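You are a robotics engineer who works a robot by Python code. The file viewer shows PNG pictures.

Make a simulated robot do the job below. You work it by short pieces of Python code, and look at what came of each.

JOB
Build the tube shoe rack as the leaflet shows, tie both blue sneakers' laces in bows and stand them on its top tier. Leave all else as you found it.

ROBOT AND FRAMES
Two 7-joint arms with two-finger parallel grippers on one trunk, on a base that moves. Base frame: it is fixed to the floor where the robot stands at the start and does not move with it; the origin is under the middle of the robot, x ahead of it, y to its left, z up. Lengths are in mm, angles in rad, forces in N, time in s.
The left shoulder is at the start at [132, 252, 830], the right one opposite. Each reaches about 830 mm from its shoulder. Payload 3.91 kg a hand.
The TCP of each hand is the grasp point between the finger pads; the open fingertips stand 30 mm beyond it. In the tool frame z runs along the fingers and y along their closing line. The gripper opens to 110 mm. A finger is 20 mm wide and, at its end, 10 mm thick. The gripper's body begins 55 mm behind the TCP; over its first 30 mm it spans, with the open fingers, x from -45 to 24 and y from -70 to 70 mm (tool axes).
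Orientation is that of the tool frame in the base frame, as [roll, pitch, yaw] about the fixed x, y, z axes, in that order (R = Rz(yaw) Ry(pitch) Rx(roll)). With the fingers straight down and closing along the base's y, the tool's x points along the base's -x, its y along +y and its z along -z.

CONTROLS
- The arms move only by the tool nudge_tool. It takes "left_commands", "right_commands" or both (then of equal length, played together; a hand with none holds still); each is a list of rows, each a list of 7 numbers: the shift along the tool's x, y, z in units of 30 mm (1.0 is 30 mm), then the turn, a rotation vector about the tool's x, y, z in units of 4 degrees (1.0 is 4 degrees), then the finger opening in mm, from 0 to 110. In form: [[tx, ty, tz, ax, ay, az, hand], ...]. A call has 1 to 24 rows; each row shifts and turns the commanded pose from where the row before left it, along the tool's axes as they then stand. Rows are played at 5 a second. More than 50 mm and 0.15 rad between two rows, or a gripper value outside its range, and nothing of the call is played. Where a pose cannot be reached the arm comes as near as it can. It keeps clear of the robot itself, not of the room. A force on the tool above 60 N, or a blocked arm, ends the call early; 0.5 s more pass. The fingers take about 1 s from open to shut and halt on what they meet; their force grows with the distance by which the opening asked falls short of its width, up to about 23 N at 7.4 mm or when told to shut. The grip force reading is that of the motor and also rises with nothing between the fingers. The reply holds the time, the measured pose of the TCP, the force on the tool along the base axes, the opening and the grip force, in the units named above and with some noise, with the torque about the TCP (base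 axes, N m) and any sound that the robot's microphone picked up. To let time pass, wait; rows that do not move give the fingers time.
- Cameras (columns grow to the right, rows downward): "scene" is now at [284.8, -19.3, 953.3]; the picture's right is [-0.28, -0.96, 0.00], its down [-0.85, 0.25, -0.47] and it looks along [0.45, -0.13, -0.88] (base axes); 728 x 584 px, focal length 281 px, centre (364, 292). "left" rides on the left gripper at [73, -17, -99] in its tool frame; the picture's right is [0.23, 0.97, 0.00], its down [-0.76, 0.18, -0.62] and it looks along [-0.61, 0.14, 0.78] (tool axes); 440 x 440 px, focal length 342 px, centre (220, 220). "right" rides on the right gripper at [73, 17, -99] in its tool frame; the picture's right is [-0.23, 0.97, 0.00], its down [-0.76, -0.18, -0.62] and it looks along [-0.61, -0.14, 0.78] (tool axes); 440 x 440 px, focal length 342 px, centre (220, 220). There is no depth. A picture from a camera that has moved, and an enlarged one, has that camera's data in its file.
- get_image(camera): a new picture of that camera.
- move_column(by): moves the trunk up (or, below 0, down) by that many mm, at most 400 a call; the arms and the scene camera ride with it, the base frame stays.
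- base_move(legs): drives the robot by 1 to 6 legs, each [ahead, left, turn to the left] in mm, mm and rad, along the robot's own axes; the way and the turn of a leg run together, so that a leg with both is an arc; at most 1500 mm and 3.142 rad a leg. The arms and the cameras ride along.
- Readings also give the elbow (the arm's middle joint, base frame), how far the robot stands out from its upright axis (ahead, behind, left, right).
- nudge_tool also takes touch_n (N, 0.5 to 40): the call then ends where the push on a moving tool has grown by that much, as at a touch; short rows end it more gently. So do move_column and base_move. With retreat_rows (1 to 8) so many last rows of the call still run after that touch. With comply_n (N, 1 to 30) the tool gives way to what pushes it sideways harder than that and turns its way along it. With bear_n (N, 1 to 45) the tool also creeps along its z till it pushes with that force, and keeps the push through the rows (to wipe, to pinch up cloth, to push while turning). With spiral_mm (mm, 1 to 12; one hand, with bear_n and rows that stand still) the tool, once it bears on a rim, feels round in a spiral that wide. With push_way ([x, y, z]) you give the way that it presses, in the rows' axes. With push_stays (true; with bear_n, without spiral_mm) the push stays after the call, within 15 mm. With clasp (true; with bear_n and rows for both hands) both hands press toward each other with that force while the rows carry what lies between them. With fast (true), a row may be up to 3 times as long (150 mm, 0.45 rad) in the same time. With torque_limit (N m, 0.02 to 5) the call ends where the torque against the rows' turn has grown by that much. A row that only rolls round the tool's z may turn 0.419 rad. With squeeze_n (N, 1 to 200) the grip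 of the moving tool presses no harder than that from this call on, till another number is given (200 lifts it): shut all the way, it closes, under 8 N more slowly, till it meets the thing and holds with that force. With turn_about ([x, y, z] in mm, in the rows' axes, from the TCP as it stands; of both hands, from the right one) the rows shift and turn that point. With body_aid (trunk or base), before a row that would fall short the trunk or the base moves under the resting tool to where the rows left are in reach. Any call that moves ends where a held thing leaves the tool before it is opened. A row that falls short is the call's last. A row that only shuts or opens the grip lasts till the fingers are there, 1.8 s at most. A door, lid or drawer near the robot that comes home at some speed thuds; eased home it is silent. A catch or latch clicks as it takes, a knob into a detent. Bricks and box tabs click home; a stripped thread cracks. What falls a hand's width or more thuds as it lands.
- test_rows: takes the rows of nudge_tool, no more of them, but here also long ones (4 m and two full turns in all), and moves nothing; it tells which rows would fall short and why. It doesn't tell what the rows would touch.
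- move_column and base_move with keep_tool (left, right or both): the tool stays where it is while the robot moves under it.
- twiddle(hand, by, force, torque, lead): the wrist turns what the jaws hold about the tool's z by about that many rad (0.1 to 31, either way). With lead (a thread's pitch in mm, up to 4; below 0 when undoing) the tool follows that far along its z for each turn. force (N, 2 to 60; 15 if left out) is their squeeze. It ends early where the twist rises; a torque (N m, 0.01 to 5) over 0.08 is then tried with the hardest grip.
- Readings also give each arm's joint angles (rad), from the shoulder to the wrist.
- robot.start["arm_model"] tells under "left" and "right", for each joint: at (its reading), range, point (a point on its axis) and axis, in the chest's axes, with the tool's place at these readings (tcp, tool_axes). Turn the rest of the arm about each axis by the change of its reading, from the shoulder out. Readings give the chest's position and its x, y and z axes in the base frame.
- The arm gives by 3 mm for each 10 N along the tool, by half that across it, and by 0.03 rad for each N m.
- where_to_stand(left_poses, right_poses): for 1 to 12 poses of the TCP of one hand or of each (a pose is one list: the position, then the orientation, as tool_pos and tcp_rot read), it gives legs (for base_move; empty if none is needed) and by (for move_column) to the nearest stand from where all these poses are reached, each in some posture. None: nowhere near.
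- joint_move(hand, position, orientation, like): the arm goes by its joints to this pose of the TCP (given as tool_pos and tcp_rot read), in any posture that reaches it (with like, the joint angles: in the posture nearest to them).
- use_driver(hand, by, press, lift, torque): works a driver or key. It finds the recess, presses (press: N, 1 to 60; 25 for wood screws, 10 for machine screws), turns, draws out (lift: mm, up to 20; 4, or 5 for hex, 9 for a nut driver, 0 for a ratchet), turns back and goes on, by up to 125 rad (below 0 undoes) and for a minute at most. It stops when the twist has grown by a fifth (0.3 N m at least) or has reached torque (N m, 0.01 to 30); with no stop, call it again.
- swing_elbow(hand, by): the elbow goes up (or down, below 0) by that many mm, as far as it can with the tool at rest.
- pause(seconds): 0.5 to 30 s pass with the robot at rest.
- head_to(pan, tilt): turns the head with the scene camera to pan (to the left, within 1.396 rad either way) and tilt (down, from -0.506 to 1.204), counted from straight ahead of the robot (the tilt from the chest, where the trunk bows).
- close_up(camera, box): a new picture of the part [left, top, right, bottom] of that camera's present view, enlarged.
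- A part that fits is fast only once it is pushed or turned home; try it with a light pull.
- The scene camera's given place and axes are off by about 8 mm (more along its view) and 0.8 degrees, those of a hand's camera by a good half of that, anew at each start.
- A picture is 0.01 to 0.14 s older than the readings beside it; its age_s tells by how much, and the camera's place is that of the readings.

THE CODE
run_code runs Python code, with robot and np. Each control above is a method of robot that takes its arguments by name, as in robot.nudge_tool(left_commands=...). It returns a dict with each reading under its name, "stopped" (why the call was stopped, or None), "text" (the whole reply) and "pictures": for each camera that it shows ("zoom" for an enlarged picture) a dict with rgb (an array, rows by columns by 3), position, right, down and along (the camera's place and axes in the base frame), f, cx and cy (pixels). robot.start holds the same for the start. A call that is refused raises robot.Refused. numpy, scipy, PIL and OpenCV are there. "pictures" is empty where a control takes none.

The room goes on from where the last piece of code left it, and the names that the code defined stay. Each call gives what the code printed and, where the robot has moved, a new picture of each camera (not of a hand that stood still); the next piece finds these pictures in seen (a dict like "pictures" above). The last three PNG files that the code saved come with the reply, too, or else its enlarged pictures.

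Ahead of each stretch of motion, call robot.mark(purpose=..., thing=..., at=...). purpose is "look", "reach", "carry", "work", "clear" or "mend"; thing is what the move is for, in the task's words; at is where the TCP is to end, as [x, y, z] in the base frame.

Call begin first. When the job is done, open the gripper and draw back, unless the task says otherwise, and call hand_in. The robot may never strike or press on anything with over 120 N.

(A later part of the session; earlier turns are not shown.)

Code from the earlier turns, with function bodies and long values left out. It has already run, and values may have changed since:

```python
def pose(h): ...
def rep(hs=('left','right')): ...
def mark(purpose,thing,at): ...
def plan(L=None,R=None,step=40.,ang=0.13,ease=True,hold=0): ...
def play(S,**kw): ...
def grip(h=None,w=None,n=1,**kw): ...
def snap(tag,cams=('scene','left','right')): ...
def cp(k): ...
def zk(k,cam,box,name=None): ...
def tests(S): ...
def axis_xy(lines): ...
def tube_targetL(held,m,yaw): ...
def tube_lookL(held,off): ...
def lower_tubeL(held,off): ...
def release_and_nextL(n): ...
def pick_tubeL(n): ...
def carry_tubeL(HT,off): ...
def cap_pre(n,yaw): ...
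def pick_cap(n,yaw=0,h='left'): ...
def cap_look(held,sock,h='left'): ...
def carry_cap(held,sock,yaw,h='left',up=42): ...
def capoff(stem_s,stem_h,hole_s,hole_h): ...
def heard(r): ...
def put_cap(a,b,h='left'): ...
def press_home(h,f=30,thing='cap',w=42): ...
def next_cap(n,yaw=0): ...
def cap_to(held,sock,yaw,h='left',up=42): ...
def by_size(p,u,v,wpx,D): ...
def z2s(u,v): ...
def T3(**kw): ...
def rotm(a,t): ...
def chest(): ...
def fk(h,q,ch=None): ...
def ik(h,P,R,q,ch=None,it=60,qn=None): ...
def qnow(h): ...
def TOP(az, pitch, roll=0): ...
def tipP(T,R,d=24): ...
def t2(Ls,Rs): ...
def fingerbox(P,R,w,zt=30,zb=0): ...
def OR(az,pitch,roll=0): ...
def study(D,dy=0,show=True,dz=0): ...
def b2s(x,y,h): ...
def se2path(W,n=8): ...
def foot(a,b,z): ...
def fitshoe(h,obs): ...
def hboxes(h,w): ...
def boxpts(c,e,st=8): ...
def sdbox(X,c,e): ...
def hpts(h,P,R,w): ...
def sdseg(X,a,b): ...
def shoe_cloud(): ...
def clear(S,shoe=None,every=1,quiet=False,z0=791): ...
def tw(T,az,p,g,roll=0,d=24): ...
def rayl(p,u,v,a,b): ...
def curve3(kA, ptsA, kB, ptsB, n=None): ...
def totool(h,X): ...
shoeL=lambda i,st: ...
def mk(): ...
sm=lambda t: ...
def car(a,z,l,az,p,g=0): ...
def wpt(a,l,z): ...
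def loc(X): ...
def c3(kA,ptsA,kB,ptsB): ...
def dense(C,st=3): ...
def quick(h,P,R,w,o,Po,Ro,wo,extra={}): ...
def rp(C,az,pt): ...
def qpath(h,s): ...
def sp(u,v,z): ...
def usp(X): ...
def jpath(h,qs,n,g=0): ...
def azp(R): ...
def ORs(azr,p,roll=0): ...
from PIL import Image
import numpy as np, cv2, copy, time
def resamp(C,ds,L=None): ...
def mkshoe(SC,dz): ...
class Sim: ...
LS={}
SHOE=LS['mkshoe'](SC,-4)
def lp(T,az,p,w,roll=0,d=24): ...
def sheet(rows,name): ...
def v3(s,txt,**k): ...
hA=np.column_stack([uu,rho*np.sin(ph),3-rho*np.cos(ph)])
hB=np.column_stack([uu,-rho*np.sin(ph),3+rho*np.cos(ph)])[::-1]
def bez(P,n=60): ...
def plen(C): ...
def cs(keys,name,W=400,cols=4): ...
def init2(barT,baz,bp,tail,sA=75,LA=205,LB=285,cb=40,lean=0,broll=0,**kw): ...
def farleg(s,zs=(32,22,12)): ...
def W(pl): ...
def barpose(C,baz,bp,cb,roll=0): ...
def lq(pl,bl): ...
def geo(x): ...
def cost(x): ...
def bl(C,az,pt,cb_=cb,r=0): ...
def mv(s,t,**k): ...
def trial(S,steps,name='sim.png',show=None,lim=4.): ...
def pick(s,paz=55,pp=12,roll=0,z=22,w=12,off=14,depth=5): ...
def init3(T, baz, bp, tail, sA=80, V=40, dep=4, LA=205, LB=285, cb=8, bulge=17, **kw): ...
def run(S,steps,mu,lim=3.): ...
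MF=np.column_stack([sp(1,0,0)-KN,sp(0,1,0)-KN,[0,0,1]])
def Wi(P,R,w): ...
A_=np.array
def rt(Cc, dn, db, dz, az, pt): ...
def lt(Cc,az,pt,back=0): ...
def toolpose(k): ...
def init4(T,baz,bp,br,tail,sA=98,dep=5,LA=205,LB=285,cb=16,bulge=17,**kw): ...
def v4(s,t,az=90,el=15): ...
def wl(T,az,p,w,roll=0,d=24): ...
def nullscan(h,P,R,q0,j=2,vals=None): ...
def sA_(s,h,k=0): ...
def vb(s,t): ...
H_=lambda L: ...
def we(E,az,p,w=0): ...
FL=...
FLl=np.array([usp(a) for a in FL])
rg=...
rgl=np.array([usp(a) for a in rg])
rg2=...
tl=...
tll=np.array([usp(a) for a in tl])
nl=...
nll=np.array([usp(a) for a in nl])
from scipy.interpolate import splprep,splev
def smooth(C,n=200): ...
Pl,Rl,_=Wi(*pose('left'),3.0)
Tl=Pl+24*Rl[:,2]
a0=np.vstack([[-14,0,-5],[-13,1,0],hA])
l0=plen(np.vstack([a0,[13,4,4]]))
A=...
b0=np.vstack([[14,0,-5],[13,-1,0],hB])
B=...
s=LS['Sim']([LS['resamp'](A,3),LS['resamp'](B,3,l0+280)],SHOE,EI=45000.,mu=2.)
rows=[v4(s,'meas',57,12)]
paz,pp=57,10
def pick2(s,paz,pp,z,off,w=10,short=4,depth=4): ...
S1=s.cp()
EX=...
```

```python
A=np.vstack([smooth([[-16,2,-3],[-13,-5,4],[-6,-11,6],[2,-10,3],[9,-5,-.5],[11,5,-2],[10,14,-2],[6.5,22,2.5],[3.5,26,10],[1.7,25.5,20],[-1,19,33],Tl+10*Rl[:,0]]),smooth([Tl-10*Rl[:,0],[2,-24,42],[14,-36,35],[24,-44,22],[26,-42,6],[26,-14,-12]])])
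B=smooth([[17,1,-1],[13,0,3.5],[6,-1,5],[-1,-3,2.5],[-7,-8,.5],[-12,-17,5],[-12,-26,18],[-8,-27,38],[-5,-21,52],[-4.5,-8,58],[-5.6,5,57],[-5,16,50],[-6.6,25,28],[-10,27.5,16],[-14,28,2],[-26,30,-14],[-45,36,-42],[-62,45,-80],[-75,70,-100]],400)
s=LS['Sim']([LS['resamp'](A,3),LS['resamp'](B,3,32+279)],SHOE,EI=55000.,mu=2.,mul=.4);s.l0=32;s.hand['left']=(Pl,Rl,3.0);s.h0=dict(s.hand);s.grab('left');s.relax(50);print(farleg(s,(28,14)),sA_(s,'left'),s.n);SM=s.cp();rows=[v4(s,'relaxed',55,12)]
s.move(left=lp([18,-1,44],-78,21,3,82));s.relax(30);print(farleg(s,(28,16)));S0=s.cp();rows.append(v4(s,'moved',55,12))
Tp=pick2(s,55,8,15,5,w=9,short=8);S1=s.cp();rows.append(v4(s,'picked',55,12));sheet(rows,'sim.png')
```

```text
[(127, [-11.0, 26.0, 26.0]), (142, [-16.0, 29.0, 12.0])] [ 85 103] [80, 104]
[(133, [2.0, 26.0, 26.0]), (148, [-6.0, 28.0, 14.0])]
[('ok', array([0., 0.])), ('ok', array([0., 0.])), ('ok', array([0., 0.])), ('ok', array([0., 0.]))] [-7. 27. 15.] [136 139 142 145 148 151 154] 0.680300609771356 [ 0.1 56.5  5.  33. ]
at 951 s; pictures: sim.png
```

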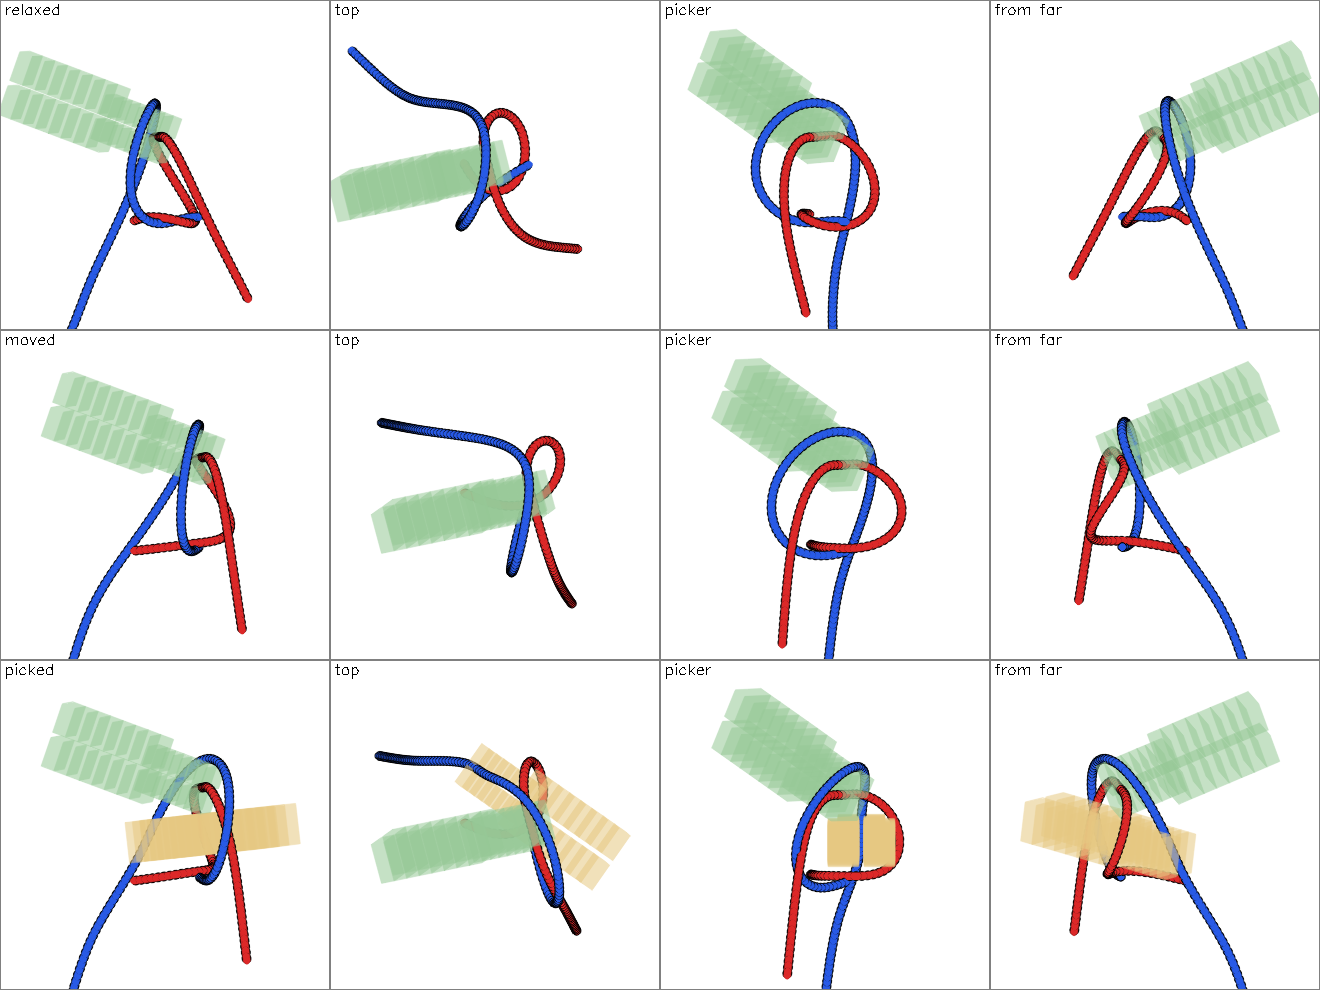

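```python
t0=time.time();RES={}
for nm,(TL,brr,paz,pp,z,off) in {'a':([-3.6,-.8,39.3],84,57,6,11,10),'b':([7,-1,42],84,57,6,14,8),'c':([7,-4,40],80,66,6,13,9),'d':([6,2,43],84,50,8,14,7)}.items():
    s=SM.cp();s.move(left=lp(TL,-78,21,3,brr));s.relax(15);print(nm,farleg(s,(z,)))
    Tp=pick2(s,paz,pp,z,off,w=9,short=8);RES[nm]=s.cp();o,s2=run(s,EX,2.);print('   ',o)
sheet([v4(RES[k],k,57,10) for k in 'bc'],'sim.png');print(time.time()-t0)
```

```text
a [(145, [-17.0, 29.0, 10.0])]
[('ok', array([0., 0.])), ('ok', array([1.44, 0.  ])), ('ok', array([1.28, 0.01])), ('ok', array([0.64, 0.  ]))] [-16.  28.  11.] [133 136 139 142 145 148 151] 2.182521622065533 [ 2.1 68.4 -1.2 28.7]
    [0.09, 3.06, 'STOP 0.95']
b [(145, [-11.0, 28.0, 13.0])]
[('ok', array([0., 0.])), ('ok', array([0.68, 0.  ])), ('ok', array([2.04, 0.03])), ('ok', array([1.96, 0.01]))] [-9. 27. 14.] [133 136 139 142 145 148 151] 1.5755981058079342 [ 1.5 65.1  2.9 31.3]
    [0.47, 3.09, 'STOP 0.79']
c [(142, [-10.0, 25.0, 13.0])]
[('ok', array([0.01, 0.  ])), ('ok', array([0.55, 0.03])), ('ok', array([0.57, 0.  ])), ('ok', array([0., 0.]))] [-8. 25. 13.] [133 136 139 142 145] 0.10467838223058124 [ 0.5 65.6  8.2 28.5]
    [0.04, 0.63, 0.54, 0.68, 0.1, 0.11]
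d [(145, [-11.0, 30.0, 13.0])]
[('ok', array([0., 0.])), ('ok', array([0.45, 0.  ])), ('ok', array([0.9 , 0.01])), ('ok', array([0.79, 0.01]))] [-9. 29. 14.] [133 136 139 142 145 148 151] 1.2649545044128008 [ 1.3 65.1  3.4 32.6]
    [0.36, 3.05, 'STOP 0.86']
69.92244505882263
at 951 s; pictures: sim.png
```

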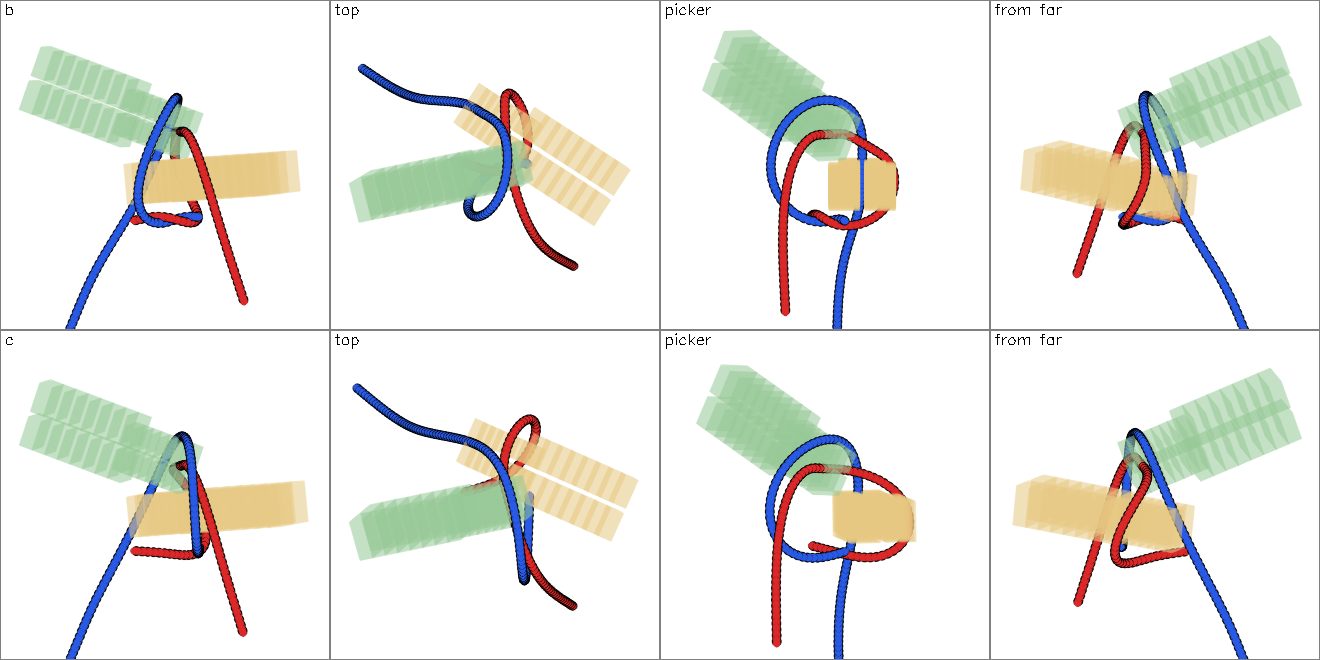

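```python
END=[((A_([-34,14,22.]),-86,75,45),(A_([48,-18,8.]),95,35,0)),((A_([-50,0,10.]),-86,75,0),(A_([85,-3,8.]),90,10,0))]
EX2=[((A_([2,2,40.]),-80,45,84),(A_([2,17,11.]),70,12,0)),
    ((A_([-4,4,34.]),-84,76,84),(A_([9,11,11.]),85,16,0)),
    ((A_([-9,12,35.]),-86,82,84),(A_([14,-1,12.]),92,25,0)),
    ((A_([-12,18,33.]),-86,78,84),(A_([22,-16,11.]),100,42,0))]+END
EX3=[((A_([0,4,41.]),-80,45,84),(A_([-3,12,11.]),66,10,0)),
    ((A_([-6,8,36.]),-84,76,84),(A_([6,2,12.]),80,16,0)),
    ((A_([-11,14,35.]),-86,82,84),(A_([16,-10,12.]),92,28,0)),
    ((A_([-14,18,31.]),-86,78,84),(A_([26,-18,11.]),100,42,0))]+END
for k in 'ab':
    for nm,E in(('2',EX2),('3',EX3)): print(k,nm,run(RES[k],E[:5],2.)[0])
```

```text
a 2 [0.02, 0.17, 0.15, 0.22, 0.15]
a 3 [0.07, 1.74, 2.36, 0.34, 0.08]
b 2 [0.21, 0.06, 0.13, 0.18, 0.21]
b 3 [0.18, 1.08, 1.51, 0.06, 0.08]
at 951 s; pictures: none, as the robot has not moved
```

```python
paz,pp=59,7
p=lp((0,0,0),paz,pp,3)[1][:,2];l=-np.cross([0,0,1],p);l/=np.linalg.norm(l)
Tleg=A_([-7,27,13.])
S=plan(L=[wl([6,-2,44.5],-78,21,0,82)],R=[wl(Tleg-p*52-l*9+[0,0,1],paz,pp,4)],step=12);clear(S);print(len(S['left']));tests(S)
mark('reach','left sneaker\'s long lace',S['right'][-1][0])
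r=play(S);rep()
snap('s2');zk('s2z','scene',(320,350,400,414),'s2z.png');zk('s2lz','left',(70,20,290,240),'s2lz.png');zk('s2rz','right',(170,70,330,230),'s2rz.png')
```

```text
arms 301.4@3  | fingers 10.6@3 rtipa/tipb | hand-arm 167.3@3 ltipa | hands 87.9@3 rbody/tipa | l_armz 162.4@0  | l_bench 104.4@0 body | l_jmarg 6.0@0  | l_shoe 60.1@3 body | l_tipbench 130.3@0 tipb | l_tipshoe 31.3@0 tipb | r_armz 90.5@3  | r_bench 31.2@3 cam | r_jmarg 37.0@0  | r_shoe 50.7@3 body | r_tipbench 111.7@3 tipb | r_tipshoe 15.6@3 tipa | rack 89.0@0 lbody
4
every row is in reach
left P [731.15 362.44 945.  ] z [-0.228, -0.906, -0.358] y [0.051, -0.378, 0.924] F [-0.87  0.51  0.7 ] T [-0.02, -0.02, 0.0] w 2.5 gf 23.0 q [1.01, 0.62, -1.18, 1.52, 2.2, -1.0, -2.9]
right P [687.19 306.6  915.1 ] z [0.836, 0.534, -0.121] y [-0.538, 0.843, 0.002] F [ 0.22  0.01 -0.5 ] T [-0.01, 0.02, -0.03] w 5.5 gf 0.0 q [0.41, 0.53, -1.17, 2.01, -0.92, -0.66, 1.36]
t 952.1 stopped None []
at 952 s; pictures: scene, right, left, s2z.png, s2lz.png, s2rz.png
```

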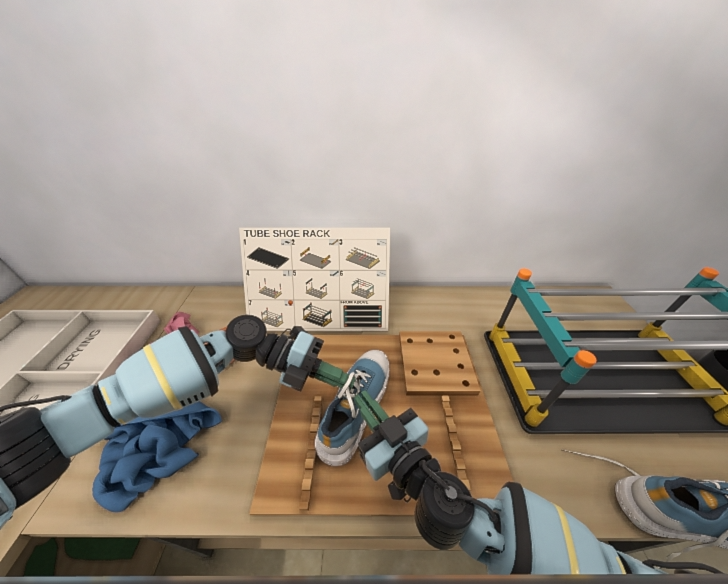

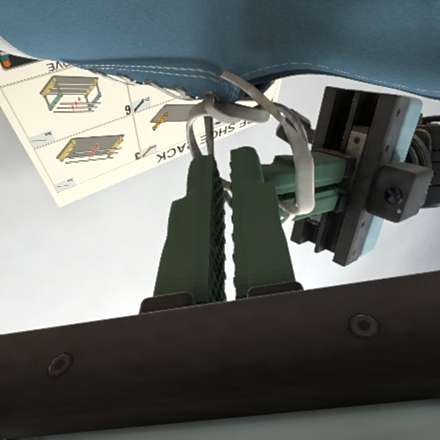

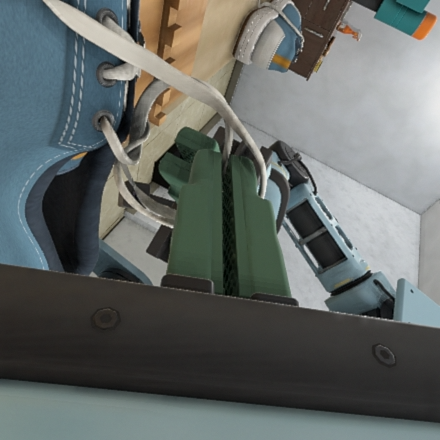

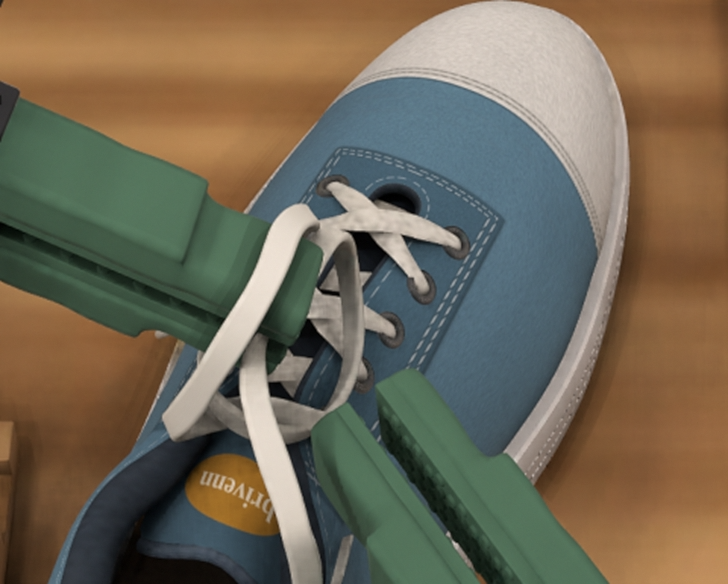

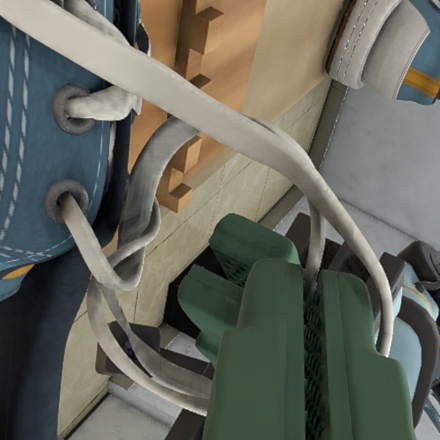

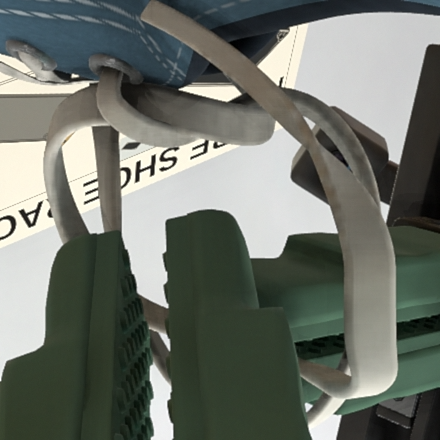

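```python
tr=lambda X:np.array([totool('right',a) for a in X]).round(1)
FL=c3('s2rz',[(103,130),(106,160),(110,195),(112,228),(158,350)],'s2lz',[(0,5),(70,45),(140,82),(210,120),(280,158),(330,205),(365,260),(385,320)])
print(tr(FL));print(np.array([usp(a) for a in FL]).round(1))
rg=c3('s2rz',[(160,318),(75,235),(60,195),(58,150),(70,118),(92,100)],'s2lz',[(312,290),(317,235),(308,185),(282,140),(250,122),(205,120),(170,135),(148,175),(138,225)])
print(tr(rg));print(np.array([usp(a) for a in rg]).round(1))
rg=c3('s2rz',[(160,318),(75,235),(60,195),(58,150),(70,118),(92,100)],'s2z',[(320,236),(335,236),(346,260),(351,310),(352,360),(340,400),(315,425)])
print(tr(rg))
# right finger's outer top tip corner and L's lower tip corner
print('R corner',tr([T3(s2z=(411,370),s2lz=(297,243))[0]]),T3(s2z=(411,370),s2lz=(297,243))[1])
Pl,Rl=pose('left');print('L corners',tr([Pl+Rl@[x,-11.3,30] for x in(10,-10)]))
print('L corner seen',tr([T3(s2z=(272,372),s2rz=(252,262))[0]]))
```

```text
res [0.0, 0.2, 0.4, 0.2, 0.2]
[[  4.3  -9.3  76.8]
 [ -0.9 -10.   74.6]
 [ -7.1 -10.7  72.2]
 [-12.6 -11.6  69.3]
 [-33.4  -7.   54.7]]
[[-7.4 26.2  8.4]
 [-5.7 25.9 13.9]
 [-4.  25.7 20.4]
 [-1.6 25.4 26.2]
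 [ 6.2 15.3 48.6]]
res [0.2, 0.2, 0.2, 0.2, 0.2, 0.0]
[[-23.8  -4.7  51.3]
 [ -9.4 -18.   63.4]
 [ -0.6 -18.4  63.1]
 [  8.4 -16.1  61.3]
 [ 14.6 -11.9  58.2]
 [ 20.   -6.2  49.3]]
[[ 8.9 10.9 39.4]
 [ 7.1 27.5 23.7]
 [ 8.4 27.2 15. ]
 [ 9.7 23.6  6.3]
 [10.7 18.1  0.5]
 [15.9  8.3 -3.8]]
res [0.0, 1.8, 1.0, 0.0, 0.0, 0.2]
[[-15.3  -3.   37.7]
 [ -9.  -17.   63. ]
 [ -2.2 -18.6  66.8]
 [  2.  -19.1  78. ]
 [ 15.5 -11.5  56.1]
 [ 18.9  -6.7  52.3]]
R corner [[-11.6 -12.1  27.9]] [0.5, 0.5]
L corners [[-14.1   1.3  54.4]
 [-15.   15.   39.8]]
L corner seen [[-12.   13.7  44.3]]
at 952 s; pictures: none, as the robot has not moved
```

```python
CMD={}
Pr,Rr=pose('right');P0r,R0r=Pr.copy(),Rr.copy()
mark('reach','left sneaker\'s long lace',Pr+Rr@[0,-10,51])
S=plan(R=[(Pr+Rr@[0,1,15],Rr,1),(Pr+Rr@[0,.5,37.5],Rr,1)],step=10)
r=play(S,touch_n=3)
if not r['stopped']:
    r=play(plan(R=[(Pr+Rr@[0,-9.5,38],Rr,10)],step=4),touch_n=3)
rep();print((pose('right')[0]-P0r)@R0r)
snap('s3');zk('s3z','scene',(320,350,400,414),'s3z.png');zk('s3lz','left',(70,20,290,240),'s3lz.png');zk('s3rz','right',(150,70,310,230),'s3rz.png')
```

```text
left P [731.05 362.48 945.  ] z [-0.228, -0.906, -0.358] y [0.051, -0.378, 0.924] F [ 0.54 -0.03 -0.1 ] T [-0.04, -0.01, 0.03] w 2.5 gf 23.4 q [1.01, 0.62, -1.19, 1.52, 2.2, -1.0, -2.9]
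right P [725.09 317.45 911.  ] z [0.835, 0.536, -0.121] y [-0.54, 0.842, 0.002] F [-0.13  1.16  0.4 ] T [-0.02, -0.01, -0.01] w 8.4 gf 0.0 q [0.49, 0.47, -1.16, 1.9, -0.88, -0.61, 1.38]
t 955.1 stopped None []
[ -0.54 -11.26  38.  ]
at 955 s; pictures: scene, right, s3z.png, s3lz.png, s3rz.png
```

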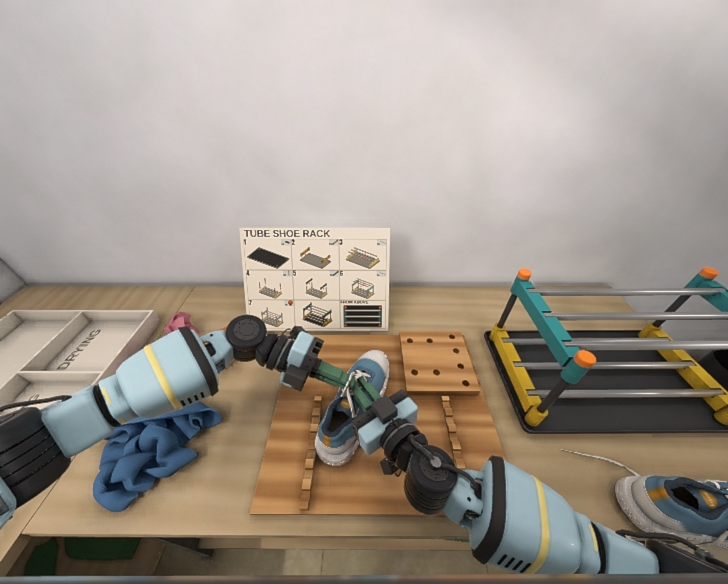

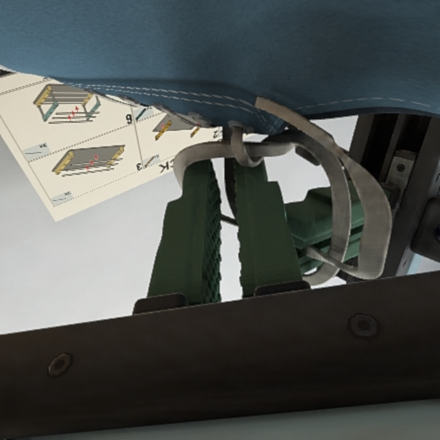

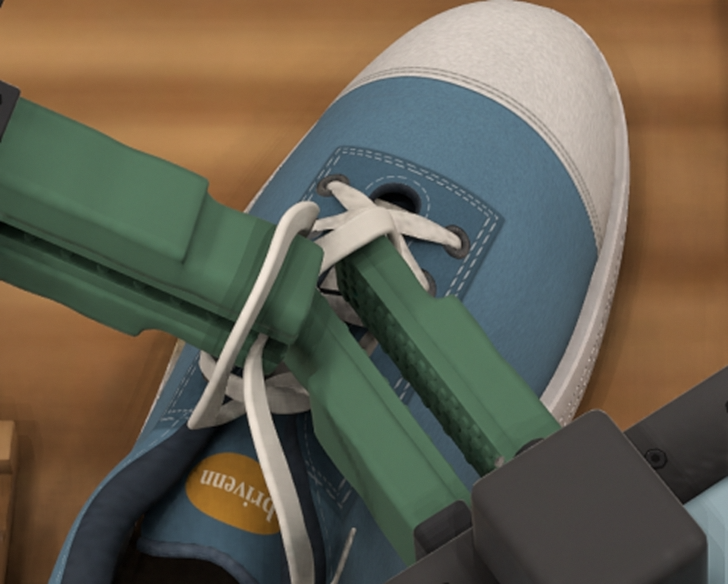

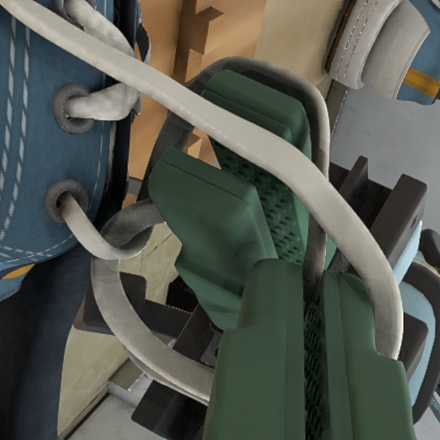

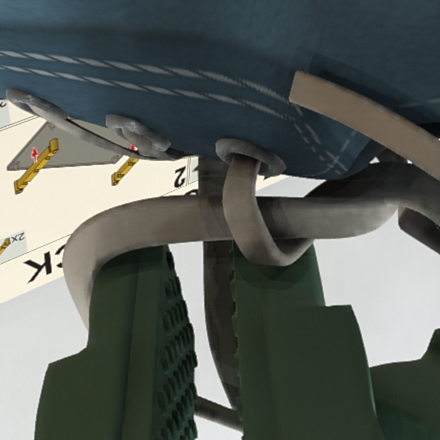

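```python
FL=c3('s3rz',[(212,170),(217,255),(220,300),(223,345),(232,385)],'s3lz',[(0,5),(70,42),(140,77),(210,120),(280,158),(330,205),(365,260),(390,320)])
print(tr(FL));print(np.array([usp(a) for a in FL]).round(1))
rg=c3('s3rz',[(82,310),(78,260),(105,225),(160,215),(220,215)],'s3lz',[(315,280),(320,200),(322,120),(300,85),(245,60),(205,75),(172,115),(155,170),(150,215)])
print(tr(rg))
```

```text
res [0.2, 0.4, 0.0, 0.4, 0.2]
[[  9.8   2.9  43.5]
 [ -1.3   1.1  36.2]
 [ -8.1   0.1  33.2]
 [-13.9  -0.8  29.1]
 [-19.4  -0.5  25. ]]
[[-11.4  27.4   3. ]
 [ -5.5  25.9  14.9]
 [ -3.1  25.6  22. ]
 [  0.3  24.7  28.2]
 [  3.   22.7  34.3]]
res [0.2, 0.2, 0.0, 0.0, 0.0]
[[  0.2 -20.   24.5]
 [  7.7 -18.4  26.2]
 [ 41.6   0.4 -34.6]
 [  8.6  -5.8  33.7]
 [ -1.2   1.9  49.4]]
at 955 s; pictures: none, as the robot has not moved
```

```python
Pc,Rc=CMD['right'];Plc,Rlc=CMD['left']
S=plan(L=[(Plc+MF@[0,4,-.5],Rlc,0)],R=[(Pc+Rc@[0,0,13.5],Rc,10)],step=5)
r=play(S,touch_n=4);rep()
snap('s4');zk('s4z','scene',(320,350,400,414),'s4z.png');zk('s4lz','left',(70,20,290,240),'s4lz.png');zk('s4rz','right',(150,70,310,230),'s4rz.png')
```

```text
Traceback (most recent call last):
  File "code292", line 2, in <module>
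    Pc,Rc=CMD['right'];Plc,Rlc=CMD['left']
                               ~~~^^^^^^^^
KeyError: 'left'
at 955 s; pictures: none, as the robot has not moved
```

```python
Pc,Rc=CMD['right'];Plc,Rlc=pose('left')
S=plan(L=[(Plc+MF@[0,4,-.5],Rlc,0)],R=[(Pc+Rc@[0,0,13.5],Rc,10)],step=5)
r=play(S,touch_n=4);rep()
snap('s4');zk('s4z','scene',(320,350,400,414),'s4z.png');zk('s4lz','left',(70,20,290,240),'s4lz.png');zk('s4rz','right',(150,70,310,230),'s4rz.png')
```

```text
left P [733.81 360.33 945.2 ] z [-0.228, -0.906, -0.358] y [0.051, -0.378, 0.924] F [ 0.33  0.73 -0.3 ] T [-0.03, 0.01, 0.01] w 2.5 gf 22.8 q [1.01, 0.61, -1.18, 1.5, 2.2, -1.0, -2.9]
right P [734.61 323.31 908.1 ] z [0.837, 0.533, -0.122] y [-0.537, 0.844, 0.002] F [ 0.11 -0.49 -0.1 ] T [-0.02, -0.01, 0.01] w 8.5 gf 0.0 q [0.5, 0.44, -1.16, 1.85, -0.88, -0.6, 1.39]
t 956.4 stopped None []
at 956 s; pictures: scene, right, left, s4z.png, s4lz.png, s4rz.png
```

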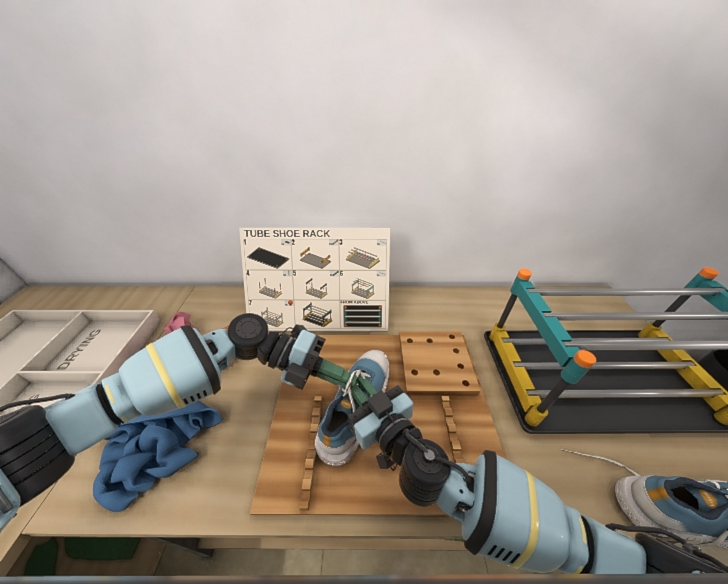

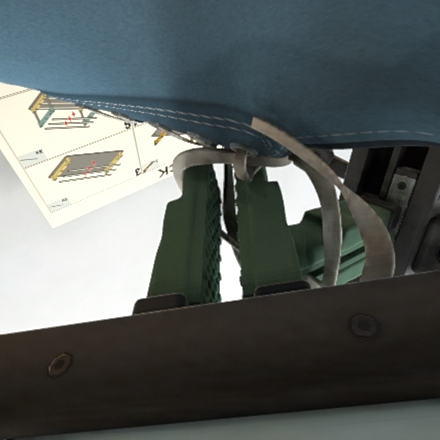

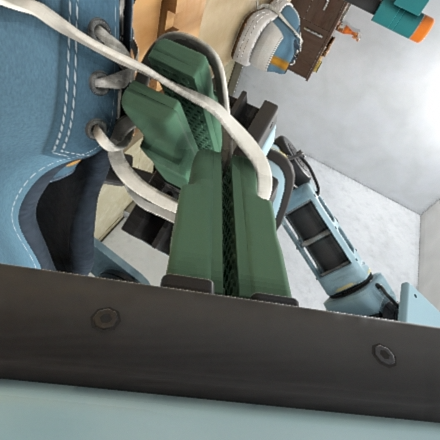

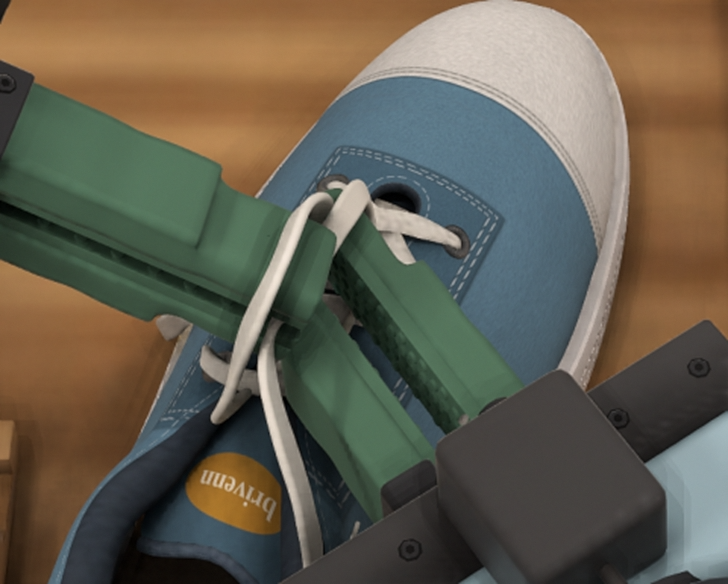

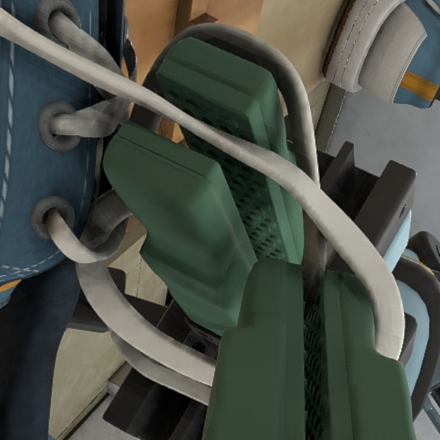

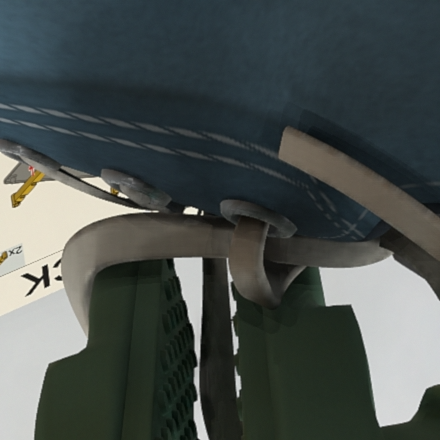

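```python
FL=c3('s4rz',[(215,270),(216,310),(216,350),(217,390),(221,430)],'s4lz',[(0,25),(60,60),(130,92),(190,122),(250,155),(300,183),(345,235),(380,290)])
print(tr(FL));print(np.array([usp(a) for a in FL]).round(1))
print('tip corners',tr([T3(s4lz=(157,78),s4rz=(172,260))[0]]))
```

```text
res [0.2, 0.0, 0.2, 0.2, 0.2]
[[  0.1   0.6  28.1]
 [ -4.9  -0.4  24.9]
 [ -9.6  -1.6  21.4]
 [-15.1  -2.6  18.3]
 [-19.6  -3.2  14.3]]
[[-7.5 28.1 11.6]
 [-4.8 27.7 16.9]
 [-1.7 27.1 22.1]
 [ 0.9 26.7 27.8]
 [ 4.  25.5 32.8]]
tip corners [[ 7.6 -4.4 28.2]]
at 956 s; pictures: none, as the robot has not moved
```

```python
Pc,Rc=CMD['right'];Plc,Rlc=CMD['left']
S=plan(L=[(Plc+MF@[0,1.5,0],Rlc,0)],R=[(Pc+Rc@[0,0,4.5],Rc,10)],step=5)
r=play(S,touch_n=4)
grip('right',0);rep()
snap('s5');zk('s5z','scene',(320,350,400,414),'s5z.png');zk('s5lz','left',(70,20,290,240),'s5lz.png')
print(usp(pose('left')[0]+24*pose('left')[1][:,2]),usp(pose('right')[0]+24*pose('right')[1][:,2]))
```

```text
left P [734.8 360.1 945.7] z [-0.228, -0.906, -0.358] y [0.051, -0.378, 0.924] F [0.17 0.14 0.9 ] T [-0.0, 0.01, 0.04] w 2.5 gf 22.7 q [1.02, 0.6, -1.18, 1.5, 2.2, -1.01, -2.9]
right P [739.23 327.13 908.  ] z [0.835, 0.537, -0.121] y [-0.541, 0.841, 0.003] F [1.12 0.04 0.2 ] T [-0.01, -0.0, 0.01] w 2.6 gf 13.7 q [0.51, 0.43, -1.16, 1.83, -0.87, -0.59, 1.38]
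t 957.6 stopped None []
[ 5.3  2.7 44.1] [-9.3 28.9 12.1]
at 958 s; pictures: scene, right, s5z.png, s5lz.png
```

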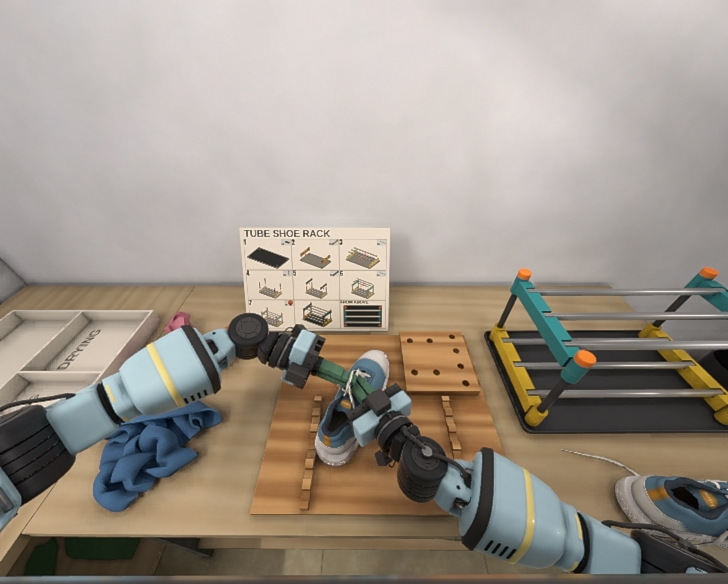

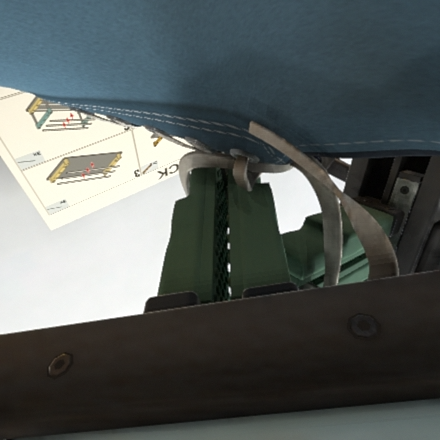

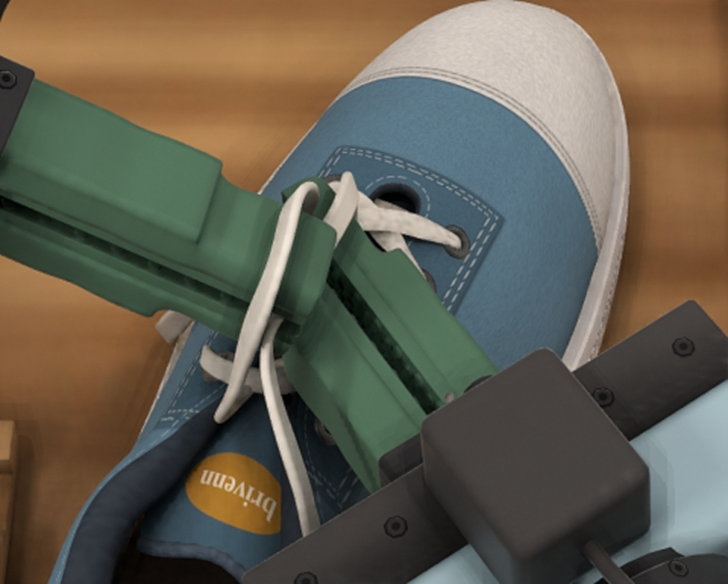

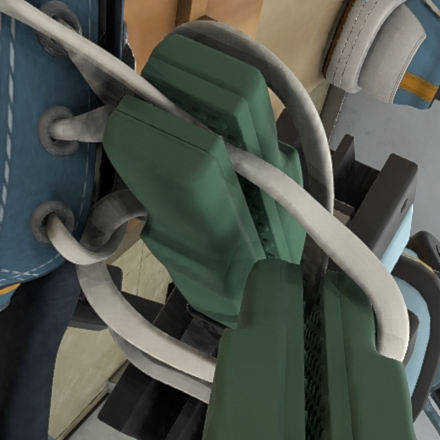

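```python
def exS(E,step=6,ang=.09):
    sl,sr=[],[];cur={h:(*CMD.get(h,pose(h)),0) for h in('left','right')}
    for L,R in E:
        a,b_=wl(L[0],L[1],L[2],0,L[3]),wl(R[0],R[1],R[2],0,R[3]);tgt={'left':a,'right':b_}
        rv={h:LS['Rot_'].from_matrix(tgt[h][1]@cur[h][1].T).as_rotvec() for h in cur};tp=lambda v:v[0]+24*v[1][:,2]
        n=int(max(max(np.linalg.norm(tp(tgt[h])-tp(cur[h]))/step,np.linalg.norm(rv[h])/ang) for h in cur))+1
        for j in range(1,n+1):
            for h,o in(('left',sl),('right',sr)):
                R_=LS['Rot_'].from_rotvec(rv[h]*j/n).as_matrix()@cur[h][1];o.append((tp(cur[h])*(1-j/n)+tp(tgt[h])*j/n-24*R_[:,2],R_,0))
        cur=tgt
    return {'left':sl,'right':sr}
EX2=[((A_([3,3,42.]),-80,45,84),(A_([3,18,12.]),70,12,0)),
    ((A_([-4,4,36.]),-84,76,84),(A_([10,12,12.]),85,16,0)),
    ((A_([-9,12,36.]),-86,82,84),(A_([15,0,13.]),92,25,0)),
    ((A_([-12,18,34.]),-86,78,84),(A_([23,-15,13.]),100,40,0))]
S=exS(EX2);clear(S);print(len(S['left']))
for h in S: print(qpath(h,S[h])[0][::4].round(2))
S=exS(EX2[:2]);tests(S)
```

```text
arms 142.0@18  | fingers 4.4@0 ltipb/tipa | hand-arm 85.5@18 lbody | hands 24.7@18 lbody/dark | l_armz 179.8@0  | l_bench 113.6@0 body | l_jmarg 17.3@0  | l_shoe 66.9@0 body | l_tipbench 127.6@18 tipb | l_tipshoe 29.2@18 tipb | r_armz 86.0@0  | r_bench 25.2@0 cam | r_jmarg 34.5@18  | r_shoe 8.4@0 body | r_tipbench 102.7@11 tipa | r_tipshoe 3.3@12 tipa | rack 49.9@14 rarm
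19
[[ 1.07  0.61 -1.23  1.53  2.13 -1.   -2.83]
 [ 1.28  0.6  -1.41  1.64  1.84 -1.01 -2.52]
 [ 1.44  0.52 -1.54  1.68  1.63 -1.13 -2.28]
 [ 1.55  0.41 -1.64  1.67  1.5  -1.27 -2.14]
 [ 1.56  0.38 -1.65  1.62  1.5  -1.3  -2.18]]
[[ 0.54  0.46 -1.18  1.85 -0.82 -0.57  1.36]
 [ 0.66  0.57 -1.28  1.91 -0.6  -0.48  1.29]
 [ 0.79  0.64 -1.38  1.9  -0.47 -0.34  1.26]
 [ 1.03  0.69 -1.59  1.9  -0.3  -0.25  1.24]
 [ 1.51  0.61 -2.03  1.95  0.05 -0.26  1.21]]
every row is in reach
at 958 s; pictures: scene
```

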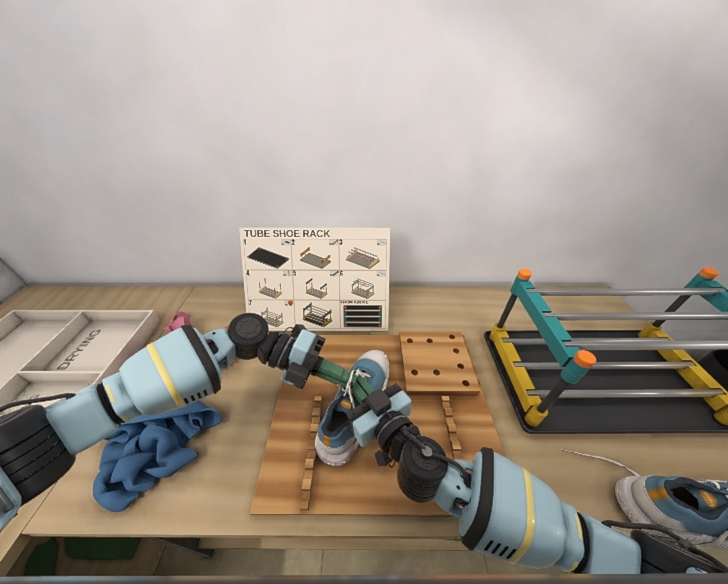

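```python
mark('work','left sneaker\'s bow',S['right'][-1][0])
r=play(S,touch_n=4);rep()
snap('s6');zk('s6z','scene',(315,350,405,422),'s6z.png');zk('s6lz','left',(90,30,350,290),'s6lz.png');zk('s6rz','right',(130,50,370,290),'s6rz.png')
```

```text
left P [734.9  351.69 950.7 ] z [-0.083, -0.224, -0.971] y [-0.232, -0.943, 0.237] F [ 0.96 -0.55 -0.2 ] T [0.02, 0.02, 0.03] w 2.5 gf 22.9 q [1.52, 0.42, -1.61, 1.68, 1.5, -1.27, -2.14]
right P [723.69 306.98 911.9 ] z [0.493, 0.823, -0.282] y [-0.858, 0.514, 0.0] F [-0.23  0.22  0.4 ] T [-0.02, -0.01, -0.01] w 2.6 gf 14.2 q [0.92, 0.69, -1.47, 1.89, -0.36, -0.23, 1.23]
t 960.5 stopped None []
at 961 s; pictures: scene, right, left, s6z.png, s6lz.png, s6rz.png
```

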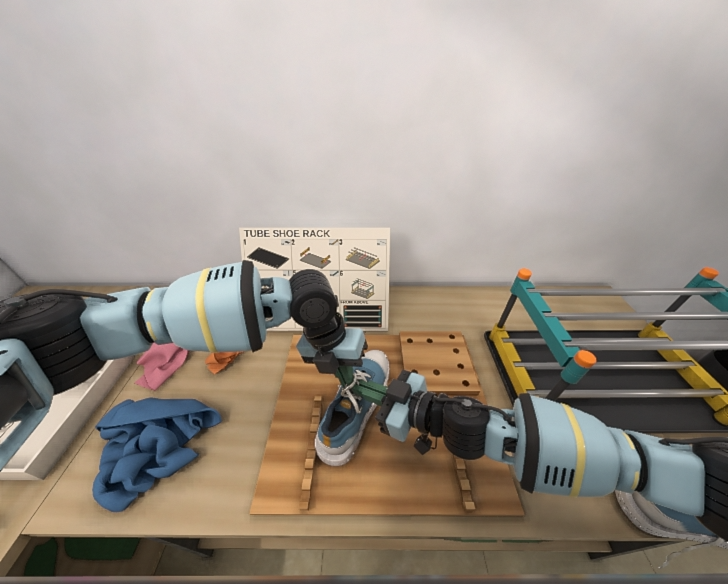

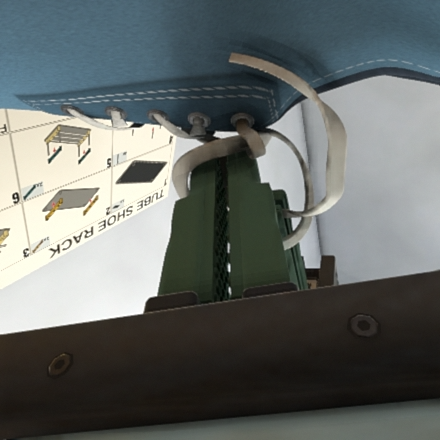

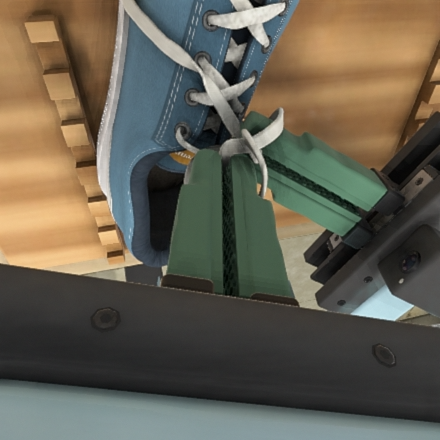

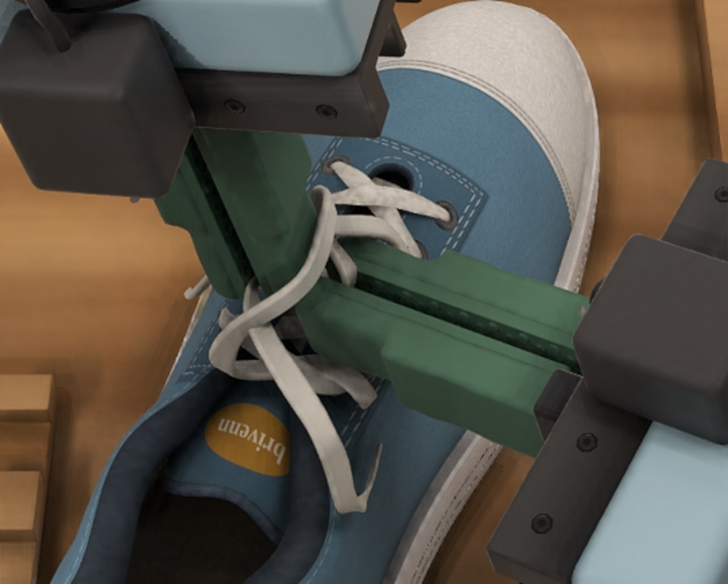

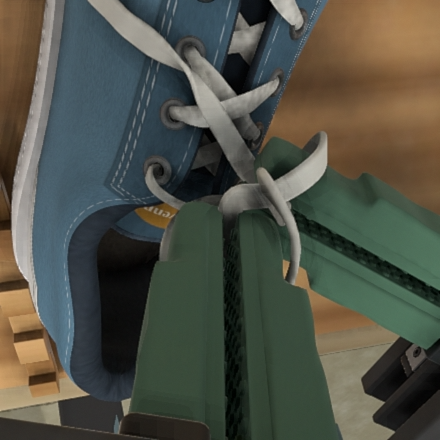

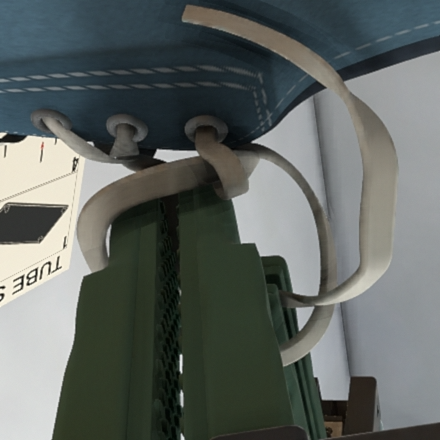

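```python
E=[((A_([-9,12,36.]),-86,82,84),(A_([15,0,13.]),90,24,0)),
    ((A_([-14,18,34.]),-86,78,84),(A_([24,-15,13.]),95,36,0))]
S=exS(E);clear(S);tests(S)
mark('work','left sneaker\'s bow',S['right'][-1][0])
r=play(S,touch_n=4);rep()
snap('s7');zk('s7z','scene',(315,350,405,422),'s7z.png');zk('s7lz','left',(120,60,360,300),'s7lz.png');zk('s7rz','right',(110,50,350,290),'s7rz.png')
```

```text
arms 159.8@5  | fingers 10.2@0 ltipa/tipa | hand-arm 97.7@5 lbody | hands 33.8@5 lbody/dark | l_armz 287.3@5  | l_bench 198.3@5 body | l_jmarg 67.4@2  | l_shoe 113.8@5 body | l_tipbench 127.6@5 tipb | l_tipshoe 29.5@5 tipb | r_armz 124.9@0  | r_bench 49.0@0 cam | r_jmarg 49.4@5  | r_shoe 68.3@0 body | r_tipbench 102.9@0 tipa | r_tipshoe 3.3@0 tipa | rack 53.0@3 rarm
every row is in reach
left P [752.22 354.18 949.5 ] z [-0.077, -0.189, -0.979] y [-0.267, -0.942, 0.203] F [ 0.15 -0.62  0.  ] T [-0.05, 0.02, 0.0] w 2.5 gf 22.8 q [1.54, 0.39, -1.63, 1.61, 1.52, -1.29, -2.21]
right P [699.51 308.74 918.9 ] z [0.283, 0.757, -0.588] y [-0.937, 0.349, -0.002] F [ 0.97  0.43 -0.5 ] T [-0.02, 0.03, -0.02] w 2.5 gf 22.7 q [1.58, 0.59, -2.09, 2.0, 0.13, -0.32, 1.2]
t 962.8 stopped None []
at 963 s; pictures: scene, right, left, s7z.png, s7lz.png, s7rz.png
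```

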